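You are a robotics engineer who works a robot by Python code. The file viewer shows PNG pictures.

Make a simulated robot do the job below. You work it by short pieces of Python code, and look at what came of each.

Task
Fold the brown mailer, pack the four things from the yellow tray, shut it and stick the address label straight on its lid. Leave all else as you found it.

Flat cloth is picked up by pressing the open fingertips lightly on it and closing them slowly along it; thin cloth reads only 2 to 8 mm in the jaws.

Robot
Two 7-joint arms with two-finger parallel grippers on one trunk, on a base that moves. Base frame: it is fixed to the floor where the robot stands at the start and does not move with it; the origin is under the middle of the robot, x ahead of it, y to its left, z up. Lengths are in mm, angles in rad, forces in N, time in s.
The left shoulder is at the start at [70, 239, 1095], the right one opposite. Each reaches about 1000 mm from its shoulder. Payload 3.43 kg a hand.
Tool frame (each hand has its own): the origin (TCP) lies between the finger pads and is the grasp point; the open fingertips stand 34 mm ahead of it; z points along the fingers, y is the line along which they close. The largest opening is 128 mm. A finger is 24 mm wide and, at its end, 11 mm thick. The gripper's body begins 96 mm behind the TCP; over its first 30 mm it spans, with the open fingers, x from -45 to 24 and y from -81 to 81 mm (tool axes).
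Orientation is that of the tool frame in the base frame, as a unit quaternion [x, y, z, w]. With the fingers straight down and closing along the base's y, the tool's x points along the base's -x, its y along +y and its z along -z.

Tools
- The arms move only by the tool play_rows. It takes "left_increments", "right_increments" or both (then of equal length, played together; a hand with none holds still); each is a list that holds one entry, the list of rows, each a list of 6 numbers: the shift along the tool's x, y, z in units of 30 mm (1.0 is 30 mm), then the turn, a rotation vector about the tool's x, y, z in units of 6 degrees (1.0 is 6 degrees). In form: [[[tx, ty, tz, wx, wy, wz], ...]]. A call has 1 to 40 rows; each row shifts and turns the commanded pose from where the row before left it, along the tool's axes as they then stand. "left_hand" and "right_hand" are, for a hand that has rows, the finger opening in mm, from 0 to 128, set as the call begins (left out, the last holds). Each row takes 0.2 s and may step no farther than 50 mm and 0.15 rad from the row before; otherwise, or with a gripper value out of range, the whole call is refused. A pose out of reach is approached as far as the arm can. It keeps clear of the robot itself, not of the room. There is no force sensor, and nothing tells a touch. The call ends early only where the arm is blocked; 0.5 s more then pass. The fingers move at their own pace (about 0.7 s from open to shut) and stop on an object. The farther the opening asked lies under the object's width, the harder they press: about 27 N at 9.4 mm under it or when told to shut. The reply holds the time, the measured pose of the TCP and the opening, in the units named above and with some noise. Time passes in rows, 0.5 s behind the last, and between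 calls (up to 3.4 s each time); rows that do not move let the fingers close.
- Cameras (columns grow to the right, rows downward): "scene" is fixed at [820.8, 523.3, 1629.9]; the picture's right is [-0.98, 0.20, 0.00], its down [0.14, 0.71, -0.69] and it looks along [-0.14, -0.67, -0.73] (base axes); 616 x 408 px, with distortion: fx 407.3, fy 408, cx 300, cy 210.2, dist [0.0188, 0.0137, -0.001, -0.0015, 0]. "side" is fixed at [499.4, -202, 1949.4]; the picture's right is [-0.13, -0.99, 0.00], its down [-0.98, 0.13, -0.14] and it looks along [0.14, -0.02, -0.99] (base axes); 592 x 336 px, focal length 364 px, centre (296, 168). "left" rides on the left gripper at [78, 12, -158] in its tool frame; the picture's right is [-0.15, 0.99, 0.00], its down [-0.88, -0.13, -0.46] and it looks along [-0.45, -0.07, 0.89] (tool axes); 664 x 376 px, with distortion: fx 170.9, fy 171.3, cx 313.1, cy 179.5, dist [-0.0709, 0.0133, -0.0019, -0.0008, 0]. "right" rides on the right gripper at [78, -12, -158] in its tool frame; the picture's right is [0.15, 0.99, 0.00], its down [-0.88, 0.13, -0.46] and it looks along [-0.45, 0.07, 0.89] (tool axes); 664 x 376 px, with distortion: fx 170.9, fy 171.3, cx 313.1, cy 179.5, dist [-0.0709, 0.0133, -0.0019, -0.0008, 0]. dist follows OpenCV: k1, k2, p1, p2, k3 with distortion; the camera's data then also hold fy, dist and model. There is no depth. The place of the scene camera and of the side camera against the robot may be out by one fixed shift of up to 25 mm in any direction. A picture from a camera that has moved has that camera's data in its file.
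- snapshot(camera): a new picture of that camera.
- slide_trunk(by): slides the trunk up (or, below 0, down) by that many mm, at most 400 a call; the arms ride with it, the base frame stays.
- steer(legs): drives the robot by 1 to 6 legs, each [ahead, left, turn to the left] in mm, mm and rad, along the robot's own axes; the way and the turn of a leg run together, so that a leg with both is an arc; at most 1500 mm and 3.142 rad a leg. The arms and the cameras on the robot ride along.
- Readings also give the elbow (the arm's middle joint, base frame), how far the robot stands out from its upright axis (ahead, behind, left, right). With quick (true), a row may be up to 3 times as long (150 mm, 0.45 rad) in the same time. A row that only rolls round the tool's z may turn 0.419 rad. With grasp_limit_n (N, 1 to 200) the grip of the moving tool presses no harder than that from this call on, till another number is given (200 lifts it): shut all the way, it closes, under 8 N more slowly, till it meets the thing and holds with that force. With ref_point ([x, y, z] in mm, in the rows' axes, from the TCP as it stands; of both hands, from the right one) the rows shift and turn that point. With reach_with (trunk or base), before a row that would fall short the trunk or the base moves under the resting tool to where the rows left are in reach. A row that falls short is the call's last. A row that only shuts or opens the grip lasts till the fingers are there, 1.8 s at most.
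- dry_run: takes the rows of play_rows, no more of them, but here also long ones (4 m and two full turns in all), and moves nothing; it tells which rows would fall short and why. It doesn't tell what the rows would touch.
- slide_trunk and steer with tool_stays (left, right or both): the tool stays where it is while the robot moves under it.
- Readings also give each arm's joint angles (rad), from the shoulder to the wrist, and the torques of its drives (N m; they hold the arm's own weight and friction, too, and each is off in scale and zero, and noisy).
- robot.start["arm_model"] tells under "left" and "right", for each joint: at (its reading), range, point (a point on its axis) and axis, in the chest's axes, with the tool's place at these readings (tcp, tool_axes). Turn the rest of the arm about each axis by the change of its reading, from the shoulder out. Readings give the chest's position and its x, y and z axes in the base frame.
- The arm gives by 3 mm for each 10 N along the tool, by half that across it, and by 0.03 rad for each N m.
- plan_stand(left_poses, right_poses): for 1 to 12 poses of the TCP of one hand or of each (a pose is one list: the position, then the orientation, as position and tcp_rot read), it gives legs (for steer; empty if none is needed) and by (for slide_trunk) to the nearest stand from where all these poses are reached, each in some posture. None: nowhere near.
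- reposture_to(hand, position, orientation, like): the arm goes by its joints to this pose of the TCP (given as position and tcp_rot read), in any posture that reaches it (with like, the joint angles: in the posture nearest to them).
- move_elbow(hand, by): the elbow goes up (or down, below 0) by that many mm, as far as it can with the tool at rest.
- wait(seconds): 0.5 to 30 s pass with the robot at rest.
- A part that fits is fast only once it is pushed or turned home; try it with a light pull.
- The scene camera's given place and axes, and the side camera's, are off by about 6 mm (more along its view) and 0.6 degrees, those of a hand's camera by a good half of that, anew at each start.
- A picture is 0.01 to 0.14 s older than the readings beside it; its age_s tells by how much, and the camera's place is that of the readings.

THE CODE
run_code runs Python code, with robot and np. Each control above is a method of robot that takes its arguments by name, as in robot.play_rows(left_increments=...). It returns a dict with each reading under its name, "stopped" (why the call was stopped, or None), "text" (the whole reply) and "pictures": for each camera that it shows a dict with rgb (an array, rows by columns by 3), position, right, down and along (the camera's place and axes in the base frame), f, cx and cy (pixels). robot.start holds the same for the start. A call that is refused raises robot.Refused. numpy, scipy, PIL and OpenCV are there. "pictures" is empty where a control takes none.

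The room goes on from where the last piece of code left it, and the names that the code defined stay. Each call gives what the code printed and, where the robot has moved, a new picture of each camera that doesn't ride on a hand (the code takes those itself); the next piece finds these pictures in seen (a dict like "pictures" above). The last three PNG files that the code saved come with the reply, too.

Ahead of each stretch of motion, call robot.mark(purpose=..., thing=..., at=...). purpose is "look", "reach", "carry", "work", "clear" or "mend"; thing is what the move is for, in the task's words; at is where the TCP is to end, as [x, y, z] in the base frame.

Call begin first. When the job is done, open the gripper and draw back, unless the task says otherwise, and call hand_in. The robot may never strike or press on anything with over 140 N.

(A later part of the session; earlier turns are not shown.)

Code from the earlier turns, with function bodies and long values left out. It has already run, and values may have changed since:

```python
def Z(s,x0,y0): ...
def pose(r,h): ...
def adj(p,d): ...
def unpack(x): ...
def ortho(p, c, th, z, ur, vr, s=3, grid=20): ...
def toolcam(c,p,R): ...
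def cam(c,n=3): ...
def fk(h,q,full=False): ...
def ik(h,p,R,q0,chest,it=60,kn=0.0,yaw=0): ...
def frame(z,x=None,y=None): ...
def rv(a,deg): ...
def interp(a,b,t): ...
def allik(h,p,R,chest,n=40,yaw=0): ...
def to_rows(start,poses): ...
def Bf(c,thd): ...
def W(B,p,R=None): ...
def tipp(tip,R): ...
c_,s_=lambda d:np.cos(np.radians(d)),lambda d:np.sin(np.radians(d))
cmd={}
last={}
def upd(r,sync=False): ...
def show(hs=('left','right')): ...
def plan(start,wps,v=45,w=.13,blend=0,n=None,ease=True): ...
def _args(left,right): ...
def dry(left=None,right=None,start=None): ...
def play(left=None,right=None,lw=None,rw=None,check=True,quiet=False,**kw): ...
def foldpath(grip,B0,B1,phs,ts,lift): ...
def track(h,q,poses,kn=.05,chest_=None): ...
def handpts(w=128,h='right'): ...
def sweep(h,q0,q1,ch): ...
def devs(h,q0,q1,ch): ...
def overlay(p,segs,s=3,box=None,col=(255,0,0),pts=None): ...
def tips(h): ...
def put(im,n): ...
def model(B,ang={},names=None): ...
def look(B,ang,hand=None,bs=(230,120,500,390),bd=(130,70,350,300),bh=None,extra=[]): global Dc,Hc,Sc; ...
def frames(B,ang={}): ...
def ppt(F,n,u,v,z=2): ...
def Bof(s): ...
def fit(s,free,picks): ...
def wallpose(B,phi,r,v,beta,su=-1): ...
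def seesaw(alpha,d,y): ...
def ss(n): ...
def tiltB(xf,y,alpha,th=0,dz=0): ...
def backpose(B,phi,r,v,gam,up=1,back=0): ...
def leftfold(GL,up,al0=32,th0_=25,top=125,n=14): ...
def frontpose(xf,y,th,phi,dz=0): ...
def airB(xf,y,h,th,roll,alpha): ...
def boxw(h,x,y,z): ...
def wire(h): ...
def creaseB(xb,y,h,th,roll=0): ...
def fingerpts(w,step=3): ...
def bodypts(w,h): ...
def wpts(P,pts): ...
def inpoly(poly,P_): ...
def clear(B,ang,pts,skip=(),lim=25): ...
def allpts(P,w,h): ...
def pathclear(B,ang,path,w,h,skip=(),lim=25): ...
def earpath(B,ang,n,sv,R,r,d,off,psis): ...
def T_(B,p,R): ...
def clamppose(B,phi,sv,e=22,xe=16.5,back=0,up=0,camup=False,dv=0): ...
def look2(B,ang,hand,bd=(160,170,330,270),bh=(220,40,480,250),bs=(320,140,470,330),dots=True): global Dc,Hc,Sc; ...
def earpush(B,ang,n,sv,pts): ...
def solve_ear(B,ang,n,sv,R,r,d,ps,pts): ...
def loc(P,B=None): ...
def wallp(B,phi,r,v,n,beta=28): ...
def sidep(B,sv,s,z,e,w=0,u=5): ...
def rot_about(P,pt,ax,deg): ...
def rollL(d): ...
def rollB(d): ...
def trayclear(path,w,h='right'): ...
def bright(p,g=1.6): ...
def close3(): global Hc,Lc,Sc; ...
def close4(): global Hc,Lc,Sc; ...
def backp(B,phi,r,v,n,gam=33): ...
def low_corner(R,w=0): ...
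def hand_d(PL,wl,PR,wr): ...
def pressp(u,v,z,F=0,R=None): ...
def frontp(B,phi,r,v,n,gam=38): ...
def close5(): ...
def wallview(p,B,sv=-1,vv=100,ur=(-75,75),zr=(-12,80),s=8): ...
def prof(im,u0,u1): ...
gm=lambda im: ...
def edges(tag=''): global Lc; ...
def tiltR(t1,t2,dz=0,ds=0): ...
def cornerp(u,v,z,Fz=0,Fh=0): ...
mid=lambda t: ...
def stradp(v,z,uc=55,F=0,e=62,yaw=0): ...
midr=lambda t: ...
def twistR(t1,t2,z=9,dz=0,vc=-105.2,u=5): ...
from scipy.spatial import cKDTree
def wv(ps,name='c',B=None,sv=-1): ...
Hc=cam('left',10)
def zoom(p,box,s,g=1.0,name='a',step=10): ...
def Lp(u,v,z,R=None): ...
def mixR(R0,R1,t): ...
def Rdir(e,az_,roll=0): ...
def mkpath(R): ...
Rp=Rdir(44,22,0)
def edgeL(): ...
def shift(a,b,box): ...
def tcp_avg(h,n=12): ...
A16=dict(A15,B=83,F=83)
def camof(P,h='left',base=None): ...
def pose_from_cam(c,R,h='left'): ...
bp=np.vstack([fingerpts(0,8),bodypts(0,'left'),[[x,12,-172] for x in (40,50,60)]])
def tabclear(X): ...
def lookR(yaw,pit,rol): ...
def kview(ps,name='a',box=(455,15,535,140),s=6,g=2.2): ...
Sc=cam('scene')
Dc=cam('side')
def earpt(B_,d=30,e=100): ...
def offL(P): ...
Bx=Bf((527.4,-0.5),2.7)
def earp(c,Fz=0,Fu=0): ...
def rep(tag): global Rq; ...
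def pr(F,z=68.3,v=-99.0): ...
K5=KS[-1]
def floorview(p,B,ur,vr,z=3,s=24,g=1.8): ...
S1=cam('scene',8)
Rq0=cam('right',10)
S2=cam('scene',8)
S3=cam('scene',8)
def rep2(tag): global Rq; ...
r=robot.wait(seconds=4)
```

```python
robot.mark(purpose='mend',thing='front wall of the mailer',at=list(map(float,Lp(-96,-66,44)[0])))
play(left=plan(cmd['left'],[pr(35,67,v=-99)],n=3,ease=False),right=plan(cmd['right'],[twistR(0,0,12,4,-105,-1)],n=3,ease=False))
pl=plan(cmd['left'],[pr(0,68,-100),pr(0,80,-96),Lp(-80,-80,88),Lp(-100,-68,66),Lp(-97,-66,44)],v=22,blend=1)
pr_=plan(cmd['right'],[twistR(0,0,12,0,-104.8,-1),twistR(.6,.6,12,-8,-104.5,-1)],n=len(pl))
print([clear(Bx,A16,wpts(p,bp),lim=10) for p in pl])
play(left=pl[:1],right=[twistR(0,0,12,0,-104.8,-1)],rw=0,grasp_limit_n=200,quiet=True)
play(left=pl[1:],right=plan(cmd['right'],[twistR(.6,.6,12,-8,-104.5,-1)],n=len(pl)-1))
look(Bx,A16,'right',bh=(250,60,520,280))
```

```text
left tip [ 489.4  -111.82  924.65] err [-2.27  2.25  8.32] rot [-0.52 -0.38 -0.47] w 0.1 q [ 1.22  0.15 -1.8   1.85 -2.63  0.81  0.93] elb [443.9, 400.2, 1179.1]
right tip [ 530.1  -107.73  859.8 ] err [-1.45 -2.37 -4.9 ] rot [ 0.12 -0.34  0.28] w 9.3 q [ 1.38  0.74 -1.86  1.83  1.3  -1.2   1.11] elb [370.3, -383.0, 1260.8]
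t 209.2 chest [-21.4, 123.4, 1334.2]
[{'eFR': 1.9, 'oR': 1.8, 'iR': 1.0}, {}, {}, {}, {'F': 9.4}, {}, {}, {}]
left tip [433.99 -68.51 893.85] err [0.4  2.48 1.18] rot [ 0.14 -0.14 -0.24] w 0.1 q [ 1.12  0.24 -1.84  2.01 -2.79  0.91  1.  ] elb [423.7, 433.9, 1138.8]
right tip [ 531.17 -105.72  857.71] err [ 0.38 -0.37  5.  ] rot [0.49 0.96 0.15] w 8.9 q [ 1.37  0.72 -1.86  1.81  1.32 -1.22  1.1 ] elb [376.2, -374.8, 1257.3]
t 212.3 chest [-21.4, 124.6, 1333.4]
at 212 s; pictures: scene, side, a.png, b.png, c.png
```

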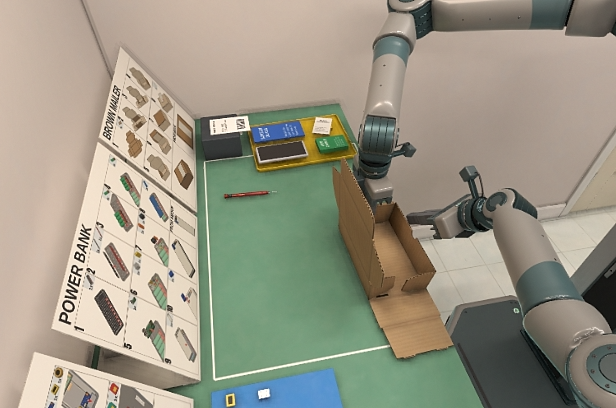

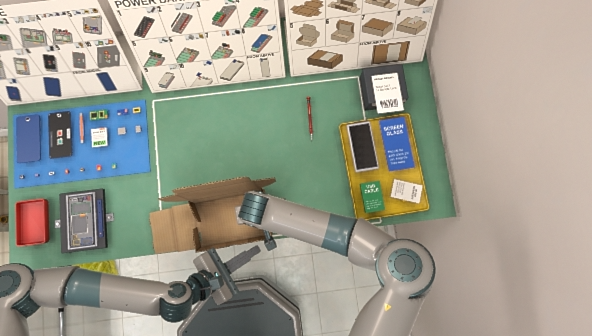

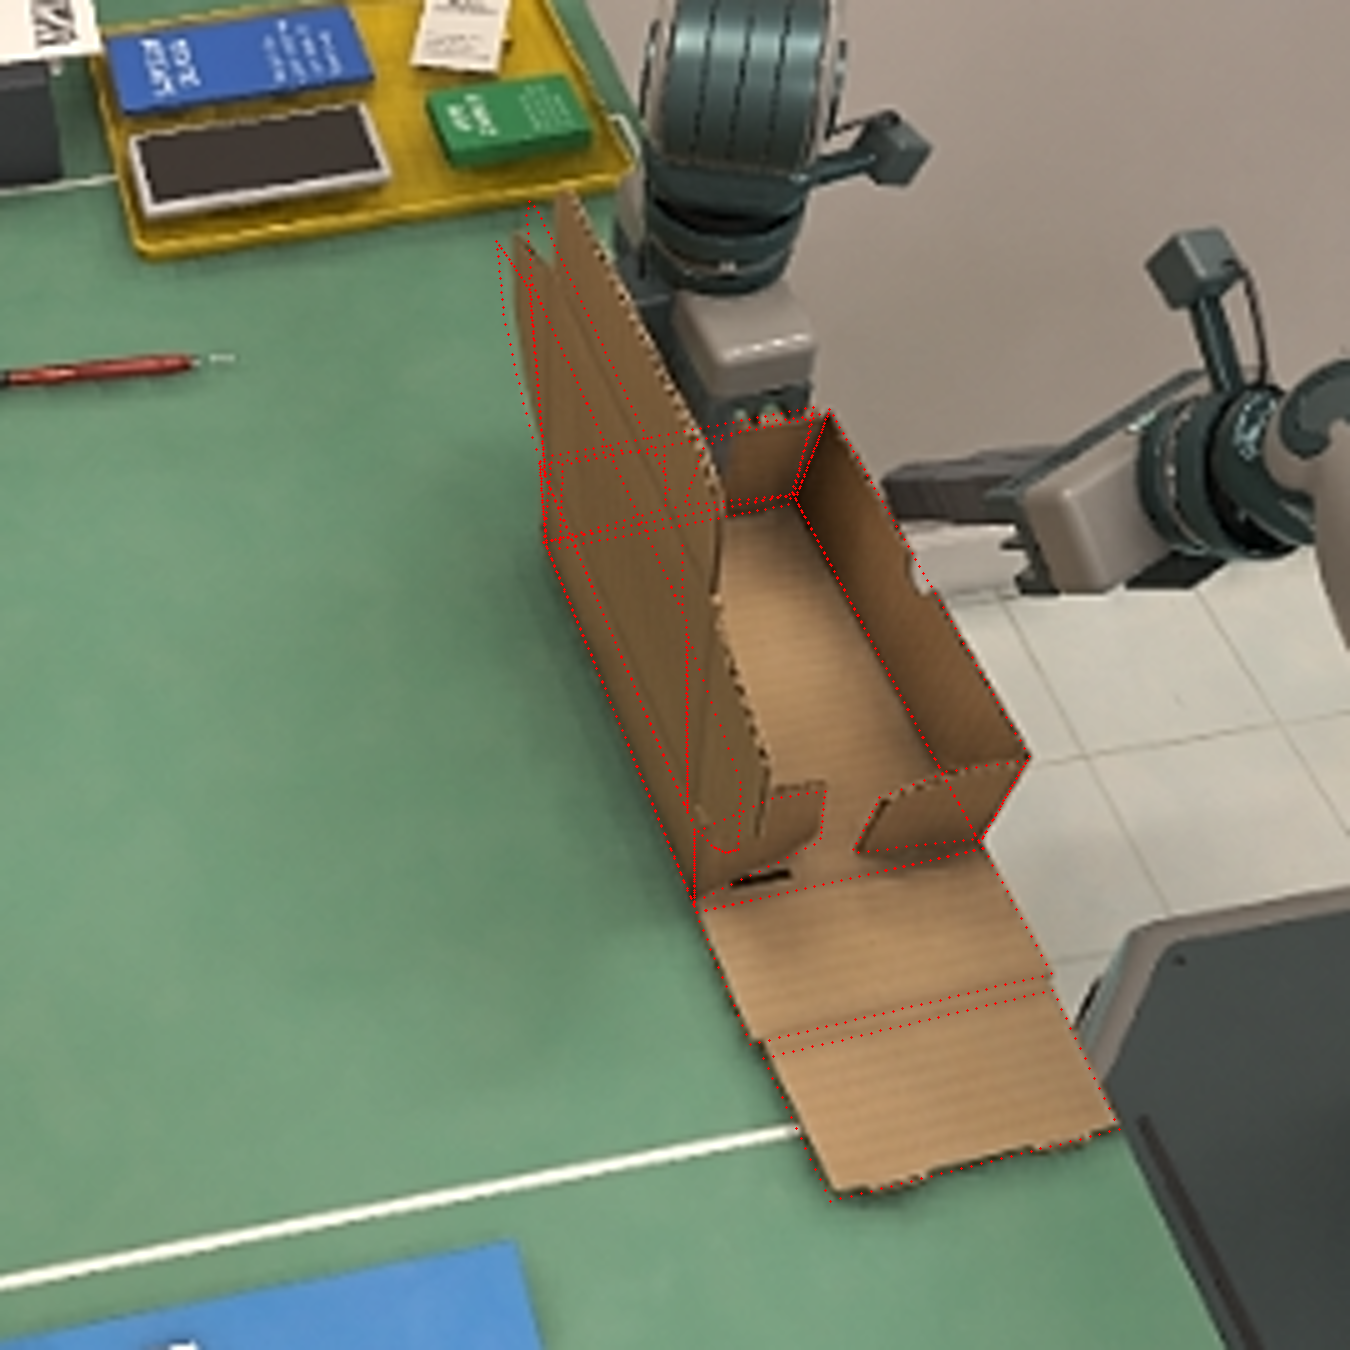

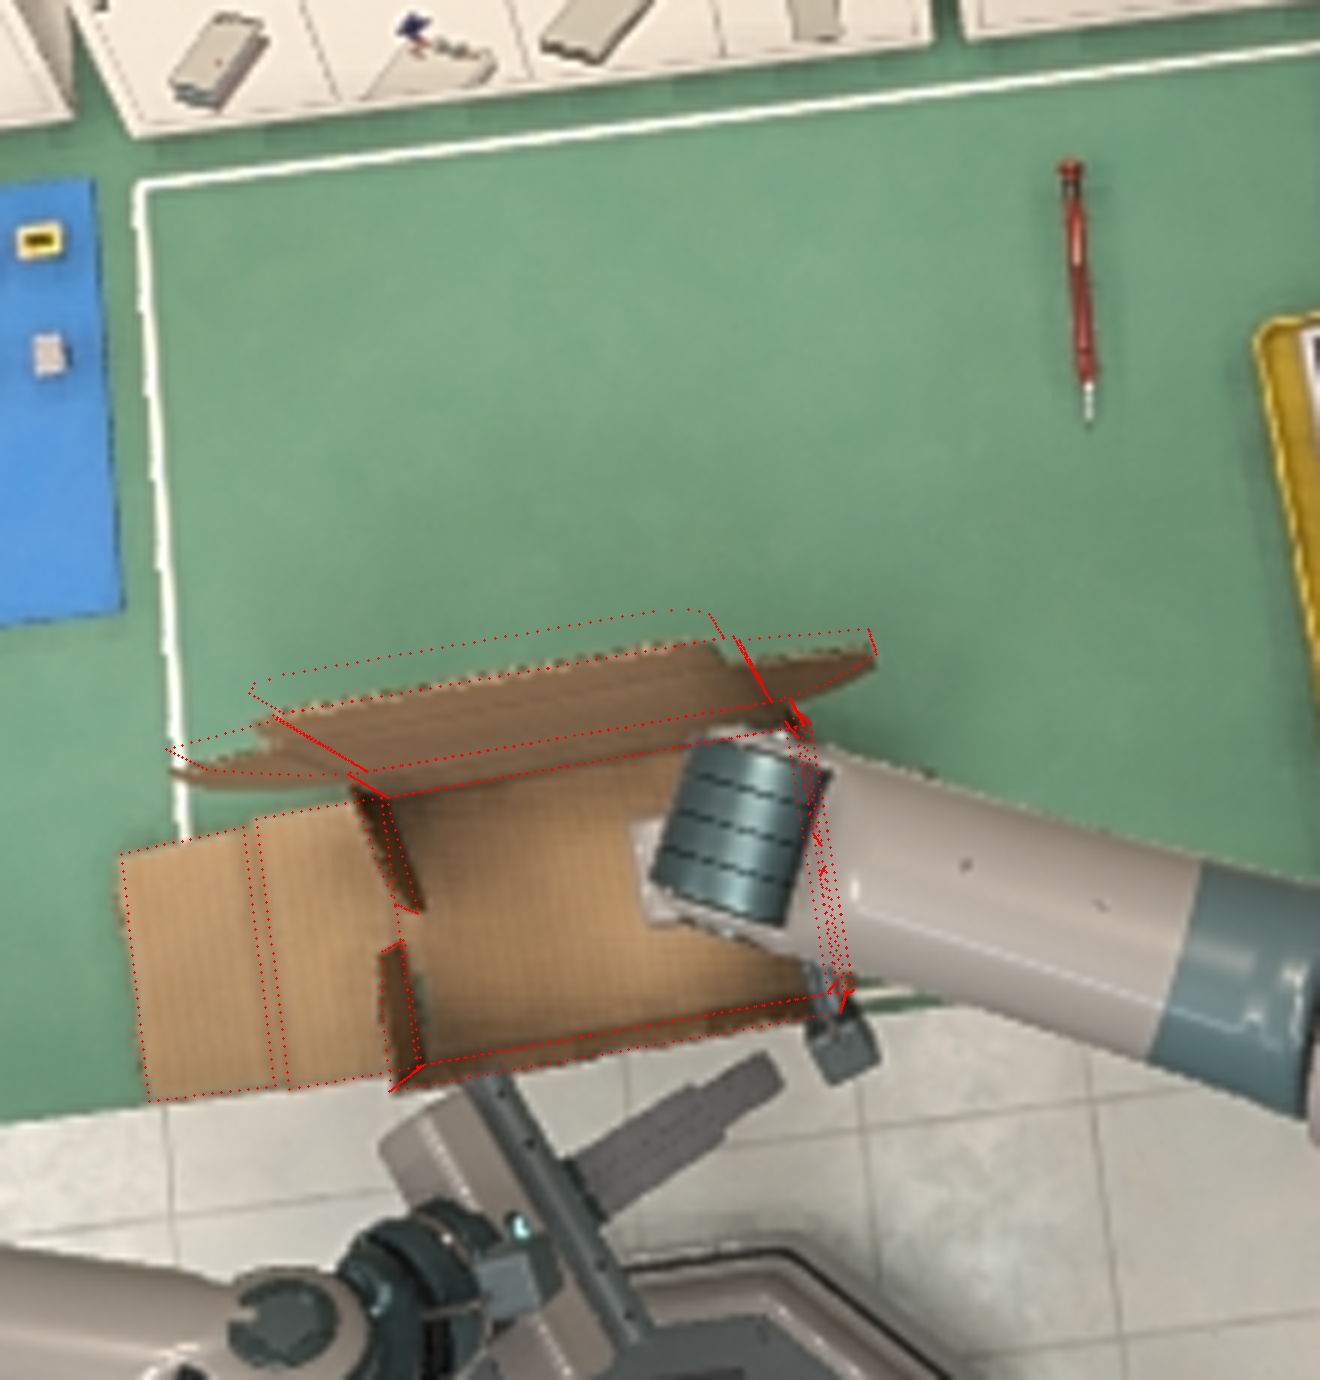

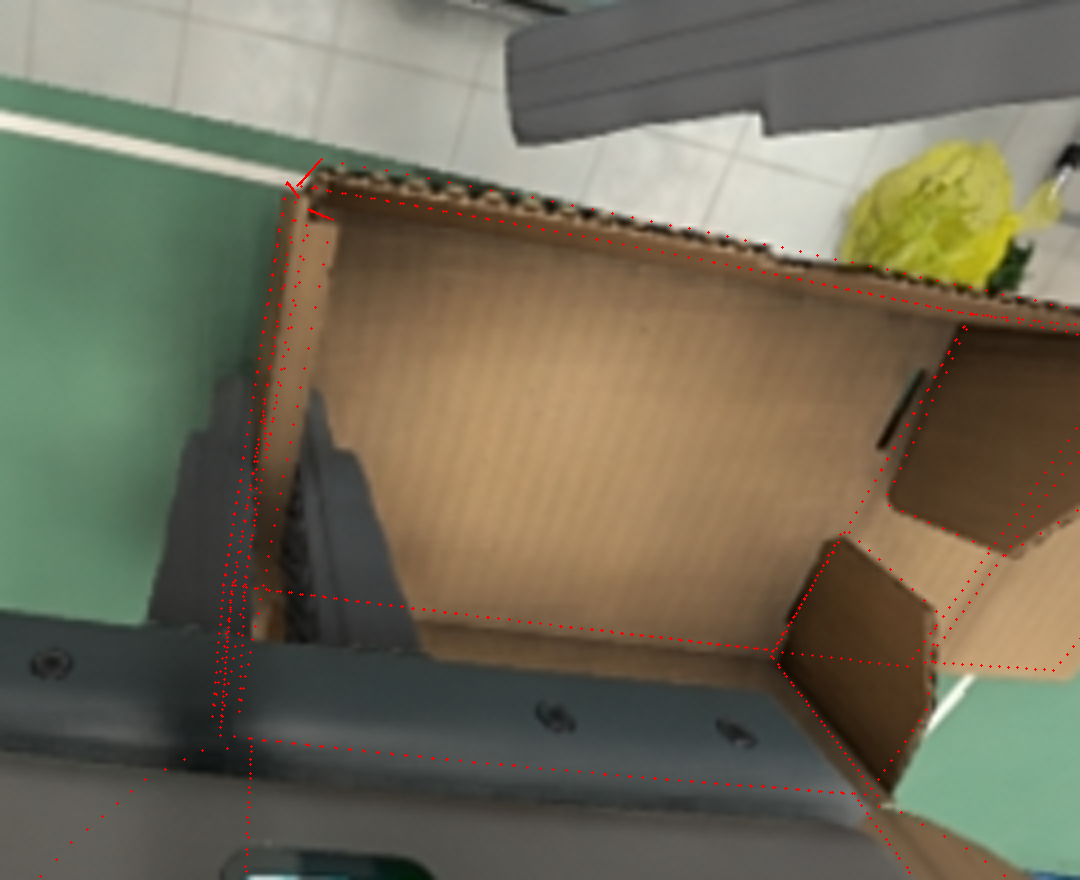

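```python
zs=Z(5,230,120); zd=Z(6,130,70); zr=Z(4,250,60)
picks=[(Sc,('dR',233,-151.5,1.5),zs(515,232)),(Sc,('F',-129.5,105.5,1.5),zs(1029,757)),(Sc,('F',-129.5,-105.5,1.5),zs(829,413)),(Sc,('iL',61,240,1.5),zs(832,1190)),(Sc,('iL',-61,240,1.5),zs(1117,1122)),
(Sc,('base',49,102,3),zs(731,884)),(Sc,('base',22,102,3),zs(790,875)),
(Dc,('dR',233,-151.5,1.5),zd(873,648)),(Dc,('dL',233,151.5,1.5),zd(170,772)),(Dc,('iL',61,240,1.5),zd(120,853)),(Dc,('iL',-61,240,1.5),zd(147,1098)),(Dc,('F',-129.5,105.5,1.5),zd(393,1088)),
(Hc,('base',-49,102,3),zr(922,372)),(Hc,('base',-22,102,3),zr(881,449)),(Hc,('base',65,104,3),zr(782,658)),(Hc,('F',-129.5,-105.5,1.5),zr(320,175))]
s0=dict(A16,x=528,y=-.5,th=2.7,B=85,F=84,dz=0,roll=0,pitch=0)
s2_=fit(s0,['x','y','th','F','B','dz','roll','pitch'],picks)
look(Bof(s2_),s2_,'right',bh=(250,60,520,280))
```

```text
{'F': 85.8, 'B': 84.2, 'eFR': 90, 'eBR': 90, 'eFL': 92, 'oR': 90, 'iR': 180, 'eBL': 100, 'x': 529.2, 'y': -0.2, 'th': 2.9, 'dz': 1.4, 'roll': 0.4, 'pitch': -2.6} 
res [[0.1, -0.3], [-0.8, 0.1], [-1.0, 0.1], [0.0, 1.3], [0.1, 1.5], [-0.3, 0.3], [-0.5, -0.3], [-0.1, -0.1], [-0.9, -0.0], [-0.8, 0.0], [0.4, 0.3], [-0.3, -0.0], [0.6, -0.5], [0.8, -0.1], [-1.7, 0.5], [-1.2, -0.6]]
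at 212 s; pictures: a.png, b.png, c.png
```

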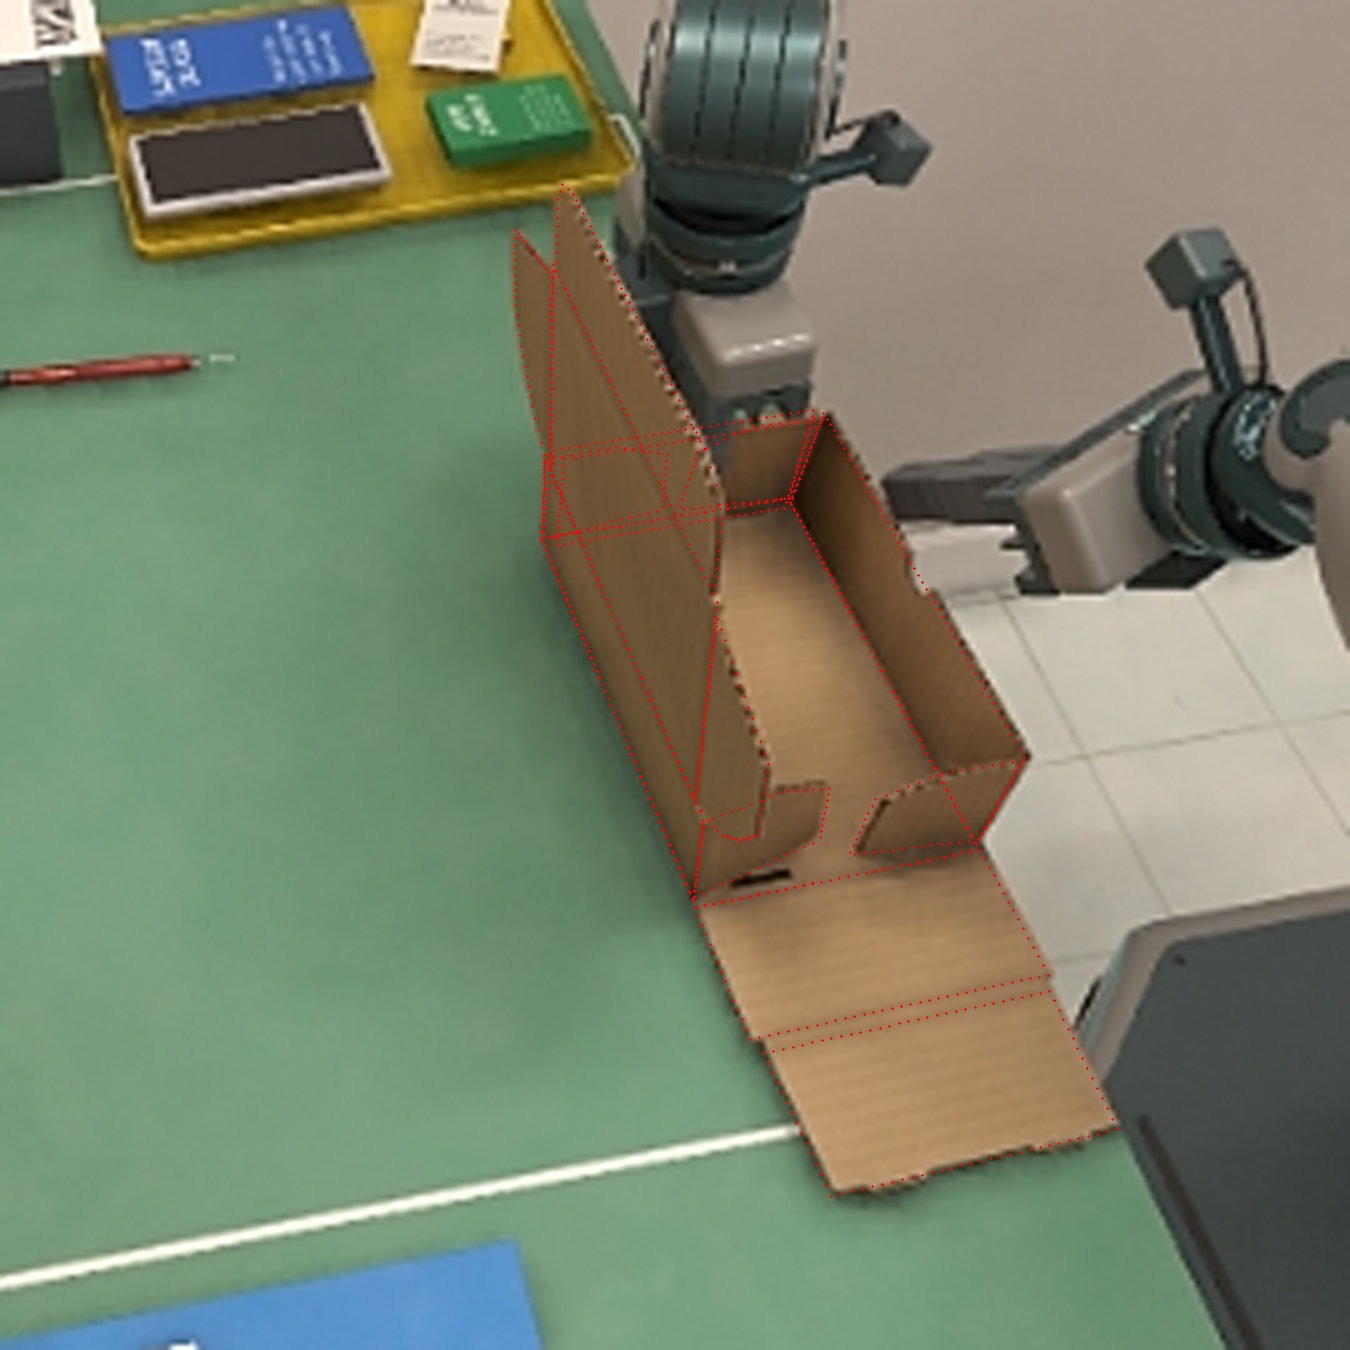

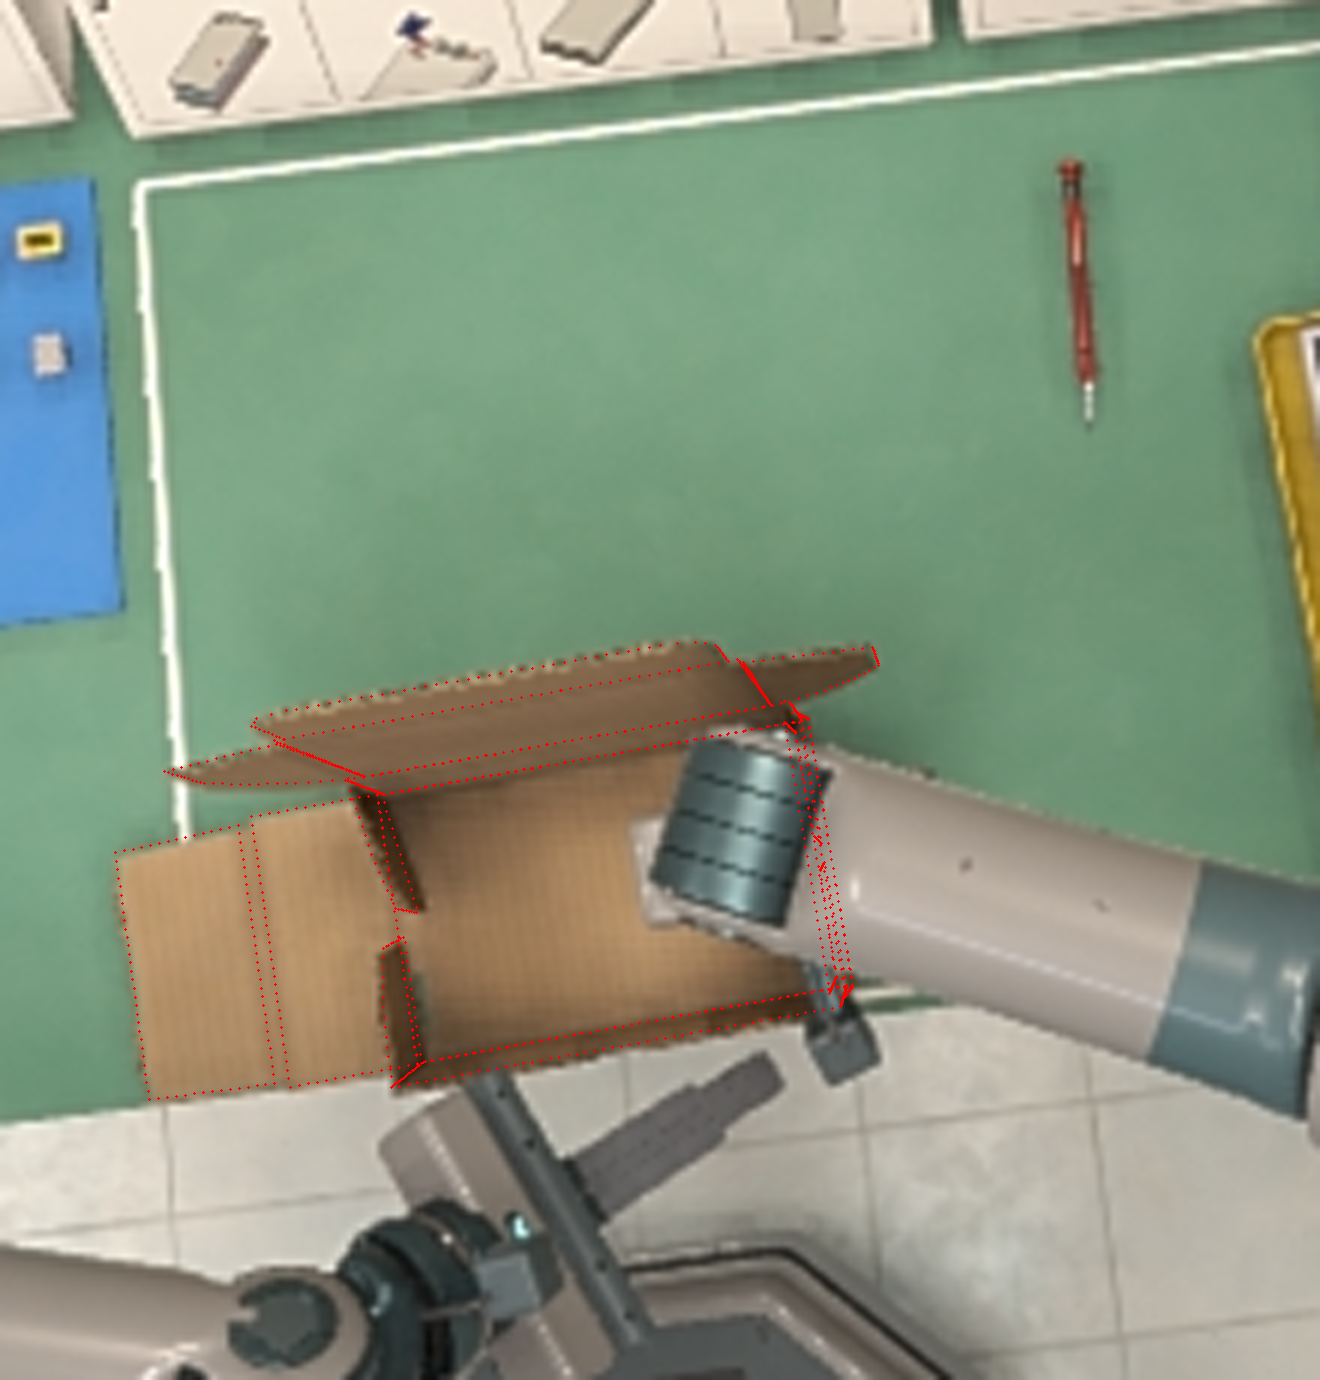

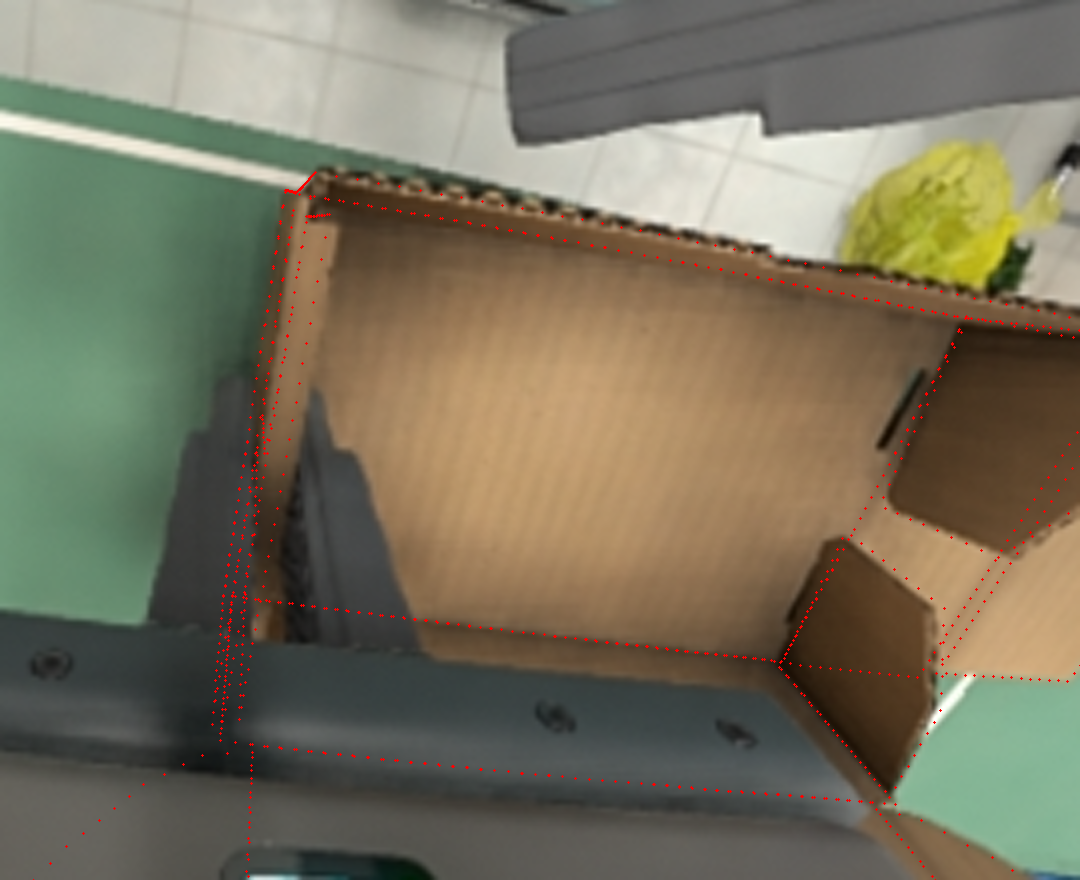

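```python
robot.mark(purpose='work',thing='right inner wall of the mailer (check that it holds)',at=list(map(float,twistR(0,0,11,0,-104.3,-1)[0])))
Ha=cam('left',8)
play(right=[twistR(0,0,11,0,-104.0,-1)]*3,rw=19)
Hb=cam('left',8); R5=cam('right',8)
put(np.hstack([zoom(p,(210,70,340,190),6,2.0,None) for p in (Ha,Hb)]),'a'); zoom(R5,(270,80,400,230),7,1.5,'b'); put(overlay(cam('scene'),list(model(Bx,A16).values()),5,(300,140,470,380)),'c')
```

```text
right tip [ 530.97 -105.53  860.3 ] err [-0.4  -1.17  0.6 ] rot [ 0.12 -0.11  0.05] w 18.7 q [ 1.37  0.74 -1.85  1.83  1.3  -1.21  1.12] elb [372.2, -378.6, 1259.4]
t 213.3 chest [-20.7, 124.2, 1335.2]
at 213 s; pictures: scene, side, a.png, b.png, c.png
```

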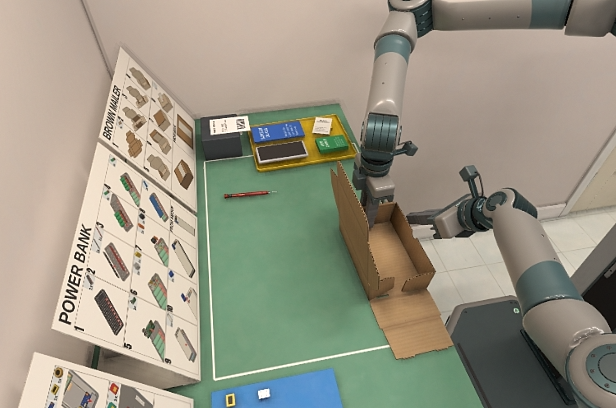

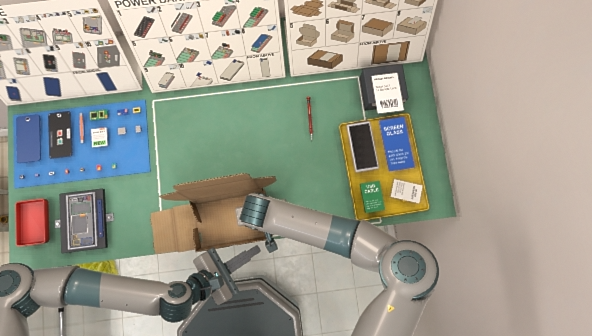

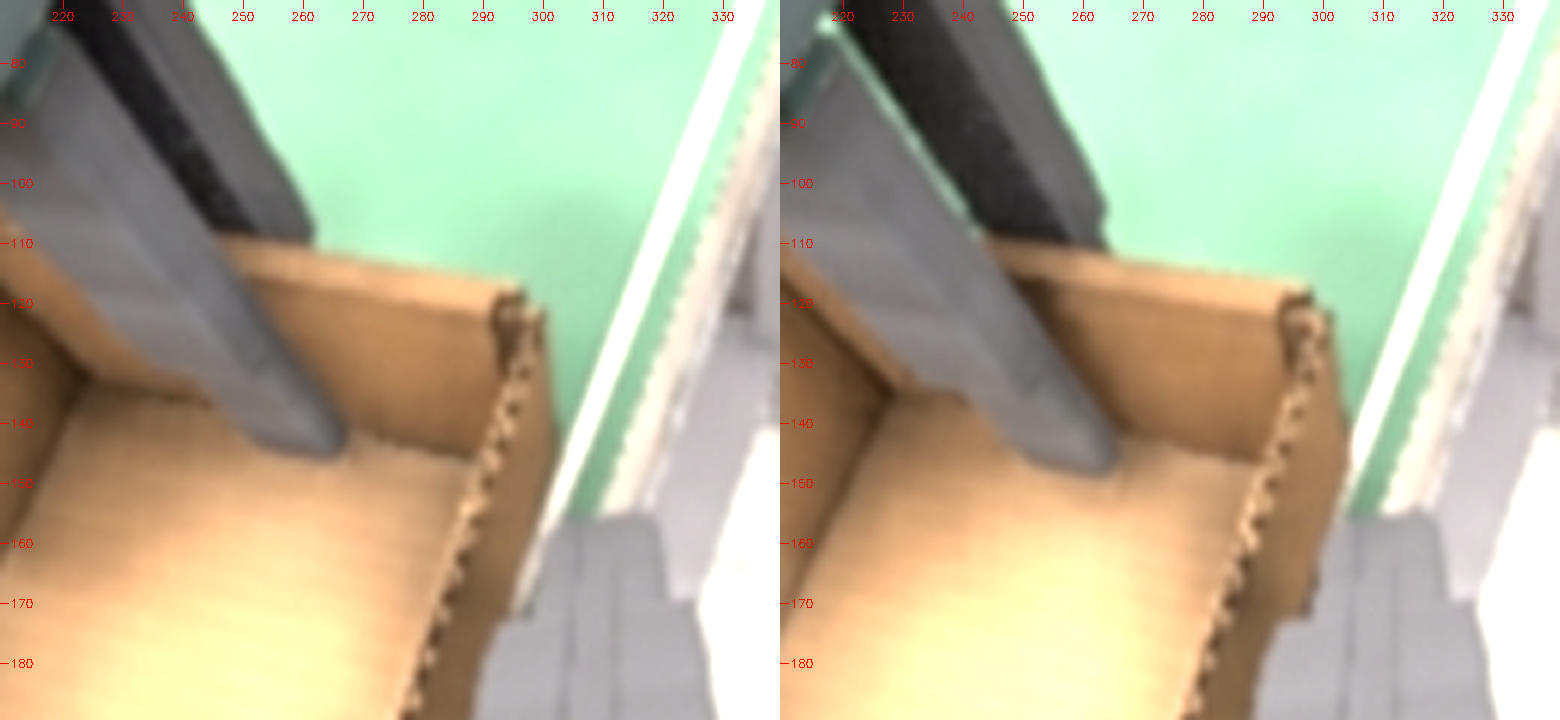

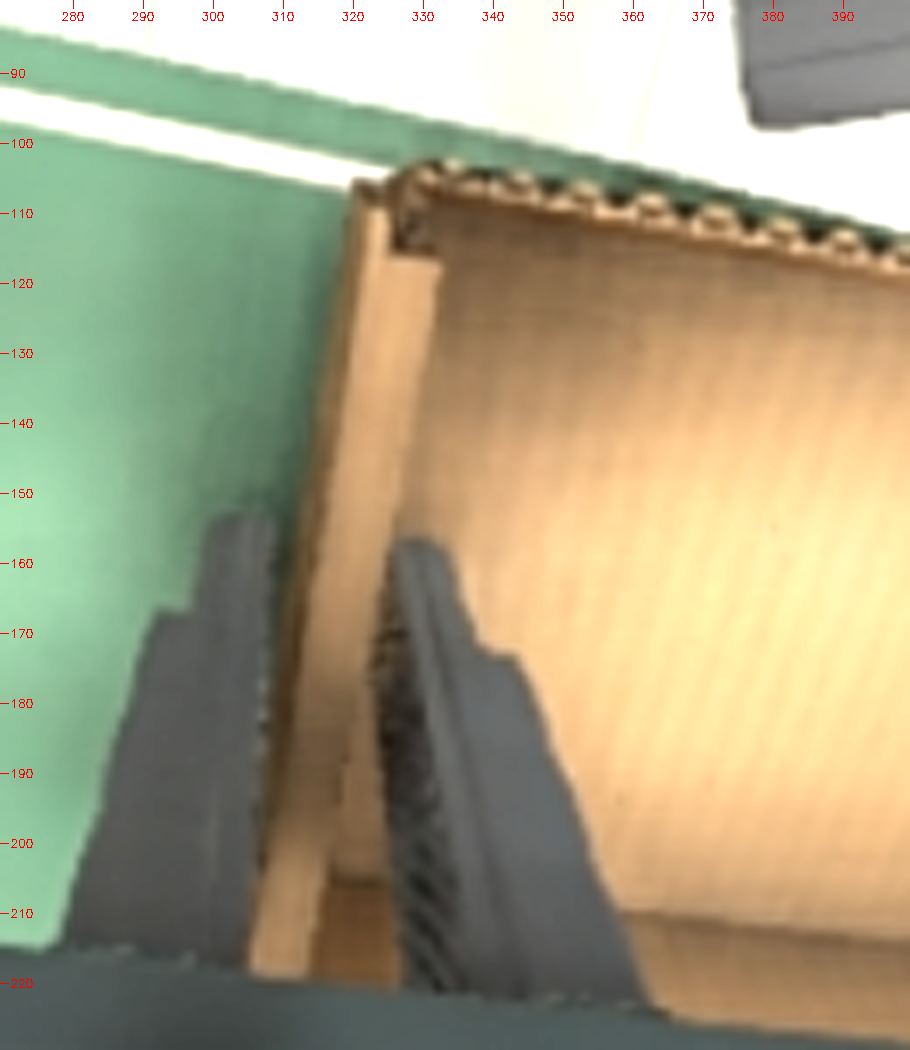

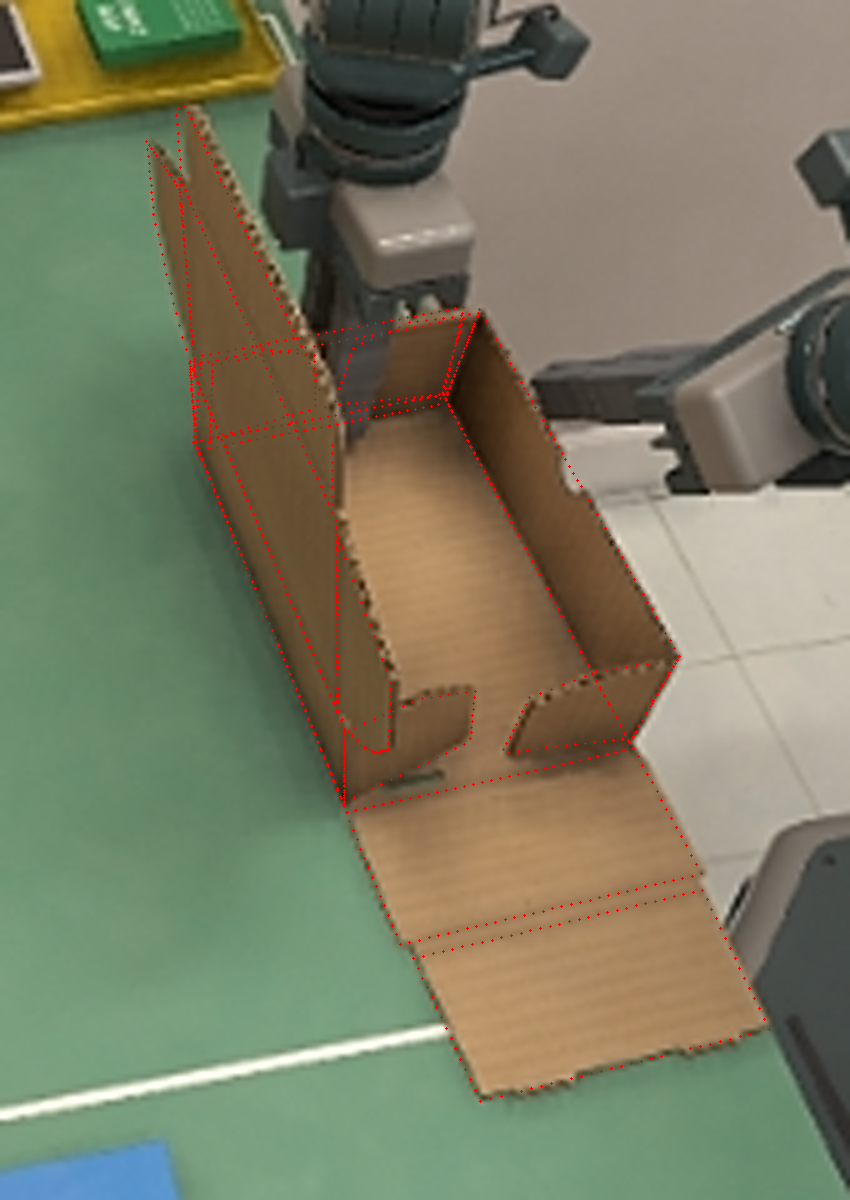

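```python
Bx=Bf((527.3,-0.5),2.7); A16=dict(A16,B=83.6,F=84,eBL=100)
PK=pose_from_cam((-35,-4,95),lookR(0,0,2)); Rk_=Bx[1].T@PK[1]
pk=plan(cmd['left'],[Lp(-112,-30,20,mixR(Rk_,Rp,.55)),(PK[0]+[-8,0,60],PK[1]),PK],v=36,w=.135,blend=1.5)
trR=cKDTree(allpts(pose(last,'right'),19,'right'))
print([(round(tabclear(wpts(p,bp))),round(trR.query(wpts(p,bp))[0].min()),clear(Bx,A16,wpts(p,bp),lim=12)) for p in pk])
robot.mark(purpose='look',thing='tab and slot of the right inner wall',at=list(map(float,PK[0])))
play(left=pk)
K6=cam('left',12); kview([K5,K6],box=(470,5,550,140),s=8); put(np.hstack([floorview(K,Bx,(-60,-14),(-114,-94),s=20,g=2.6) for K in (K5,K6)]),'b')
```

```text
[(36, 72, {}), (35, 75, {}), (34, 75, {}), (34, 69, {}), (33, 64, {}), (29, 63, {}), (24, 59, {}), (23, 47, {}), (24, 31, {}), (27, 22, {}), (29, 21, {}), (27, 27, {}), (24, 27, {}), (22, 29, {})]
left tip [419.06   1.85 759.01] err [1.19 4.53 1.28] rot [ 0.4  -0.17  0.05] w 0.1 q [ 0.89  0.03 -1.58  1.55 -2.25  1.5   1.59] elb [377.2, 343.7, 1064.1]
t 216.6 chest [-21.2, 123.1, 1333.3]
at 217 s; pictures: scene, side, a.png, b.png
```

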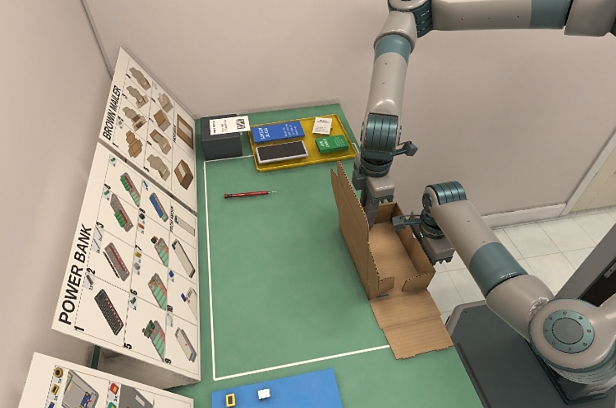

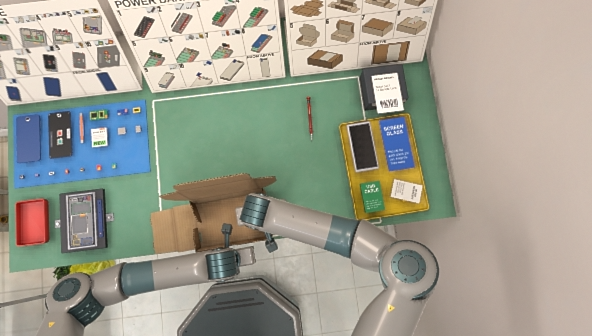

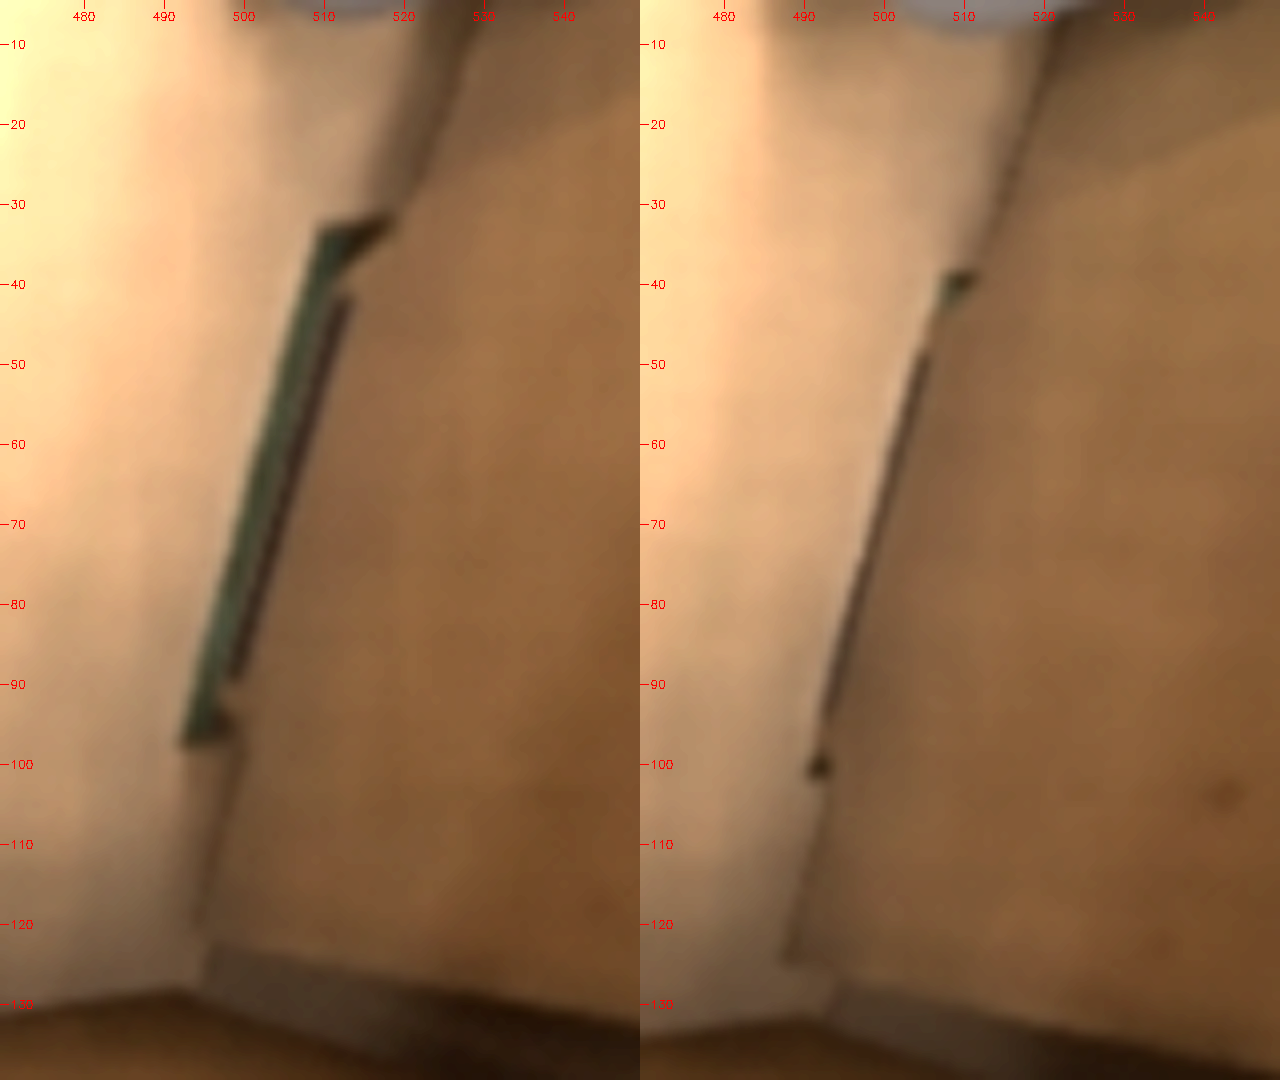

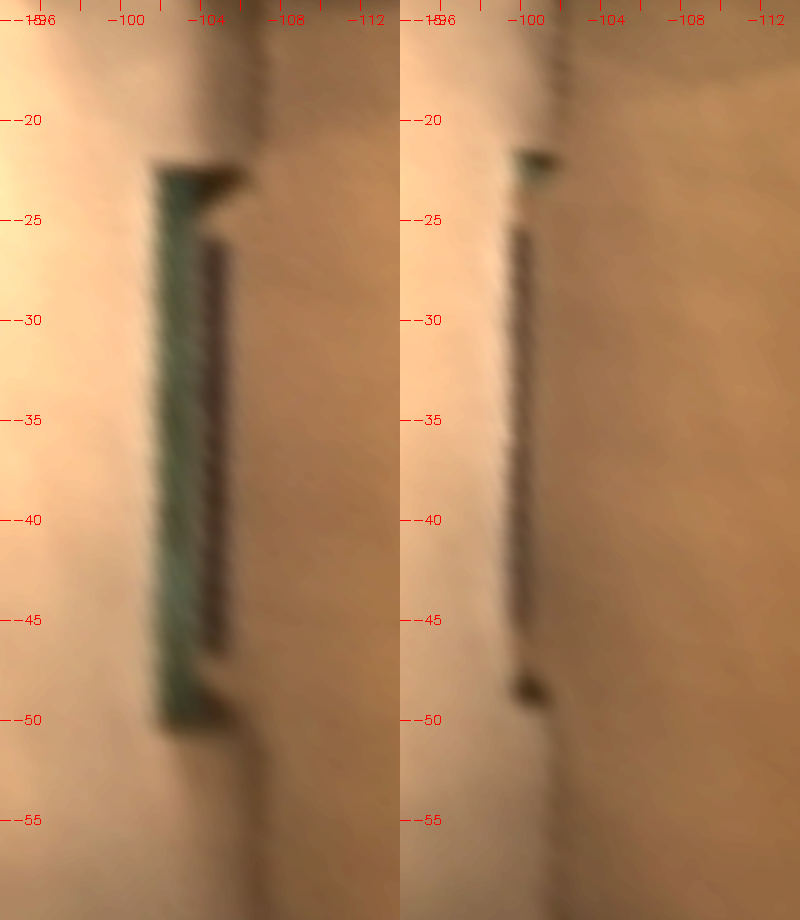

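```python
Rt=frame([0,-s_(10),-c_(10)],x=[0,-1,0])
def twoear(z,F=0,u=-2.5,v=101.5): return offL(T_(Bx,np.array([u,v,z])+np.array([0,-.026,-.3])*F,Rt))
Rpr=frame([0,-s_(6),-c_(6)],x=[-1,0,0])
def rpress(z,F=0,v=-96,u=-1):
    P=T_(Bx,np.array([u,v,z])+np.array([0,-.016,-.3])*F,Rpr); return (P[0]+[0,1.2,0],P[1])
Rk_=Bx[1].T@cmd['left'][1]
pl=plan(cmd['left'],[(cmd['left'][0]+[-8,8,90],cmd['left'][1]),Lp(-116,40,60,mixR(Rk_,Rt,.3)),Lp(-75,80,98,mixR(Rk_,Rt,.7)),twoear(92),twoear(70)],v=42,w=.135,blend=1.5)
Q,er,mg,dq,EL=track('left',np.array(last['left_joint angles']),pl); print(len(pl),np.round(Q[[0,len(Q)//2,-1]],2),mg)
prr=plan(cmd['right'],[twistR(0,0,80,0,-104,-1)],v=25,n=6)
prr2=plan(prr[-1],[rpress(82),rpress(72)],n=len(pl)-6)
for i,(p,q) in enumerate(zip(pl,prr+prr2)):
    X=allpts(p,63 if i>5 else 0,'left'); print(loc(p),round(tabclear(X)),hand_d(p,63,q,10)[0],clear(Bx,A16,X,lim=15),clear(Bx,A16,allpts(q,19 if i<6 else 0,'right'),lim=10))
print(dry(left=pl,right=prr+prr2)); print(clear(Bx,dict(A16,B=91,F=90),allpts(twoear(60),50,'left'),lim=15),clear(Bx,dict(A16,B=91,F=90),allpts(rpress(66),0,'right'),lim=25))
```

```text
16 [[ 0.92  0.03 -1.6   1.56 -2.22  1.49  1.61]
 [ 1.34  0.2  -1.7   1.95 -1.9   1.4   1.02]
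 [ 1.39  0.32 -1.74  1.76 -1.78  1.21 -0.05]] 0.42866049163585457
[-110.7    4.   -77.3] 23 26.9 {} {'eFR': 8.0, 'eBR': 8.0, 'oR': 5.0, 'iR': 7.0}
[-113.     6.6  -49.7] 26 30.1 {} {'eFR': 8.0, 'eBR': 8.0, 'oR': 5.0, 'iR': 7.0}
[-116.2   11.3   -8.5] 30 31.1 {} {'eFR': 8.0, 'eBR': 8.0, 'oR': 5.0, 'iR': 7.0}
[-116.7   20.    17.7] 34 29.0 {} {'oR': 5.0, 'iR': 7.0}
[-116.4   28.2   34.9] 45 28.7 {} {}
[-115.9   36.3   51.9] 59 30.2 {} {}
[-111.1   44.6   64.3] 63 32.9 {'F': 5.9} {}
[-102.4   53.1   72.5] 70 34.1 {'F': 6.4} {}
[-93.7  61.6  80.5] 77 38.8 {'F': 13.0} {}
[-85.   70.1  88.6] 85 46.7 {} {}
[-75.1  78.2  95.5] 92 54.0 {} {}
[-57.9  84.5  96.5] 93 53.3 {} {}
[-37.4  89.9  94.6] 92 50.1 {} {}
[-17.   95.3  92.8] 90 51.4 {} {}
[-3.3 99.  83.1] 81 56.6 {} {'iR': 10.0}
[-2.6 99.2 69.5] 67 52.8 {'eFL': 5.1, 'eBL': 5.9} {'oR': 9.0, 'iR': 8.1}
every row is in reach
{'eFL': 0.6, 'eBL': 0.6, 'lid': 5.5, 'tuck': 8.4, 'dL': 8.2} {'eFR': 14.3, 'eBR': 15.5, 'lid': 20.4, 'tuck': 19.4, 'oR': 3.8, 'iR': 2.3}
at 217 s; pictures: scene, side
```

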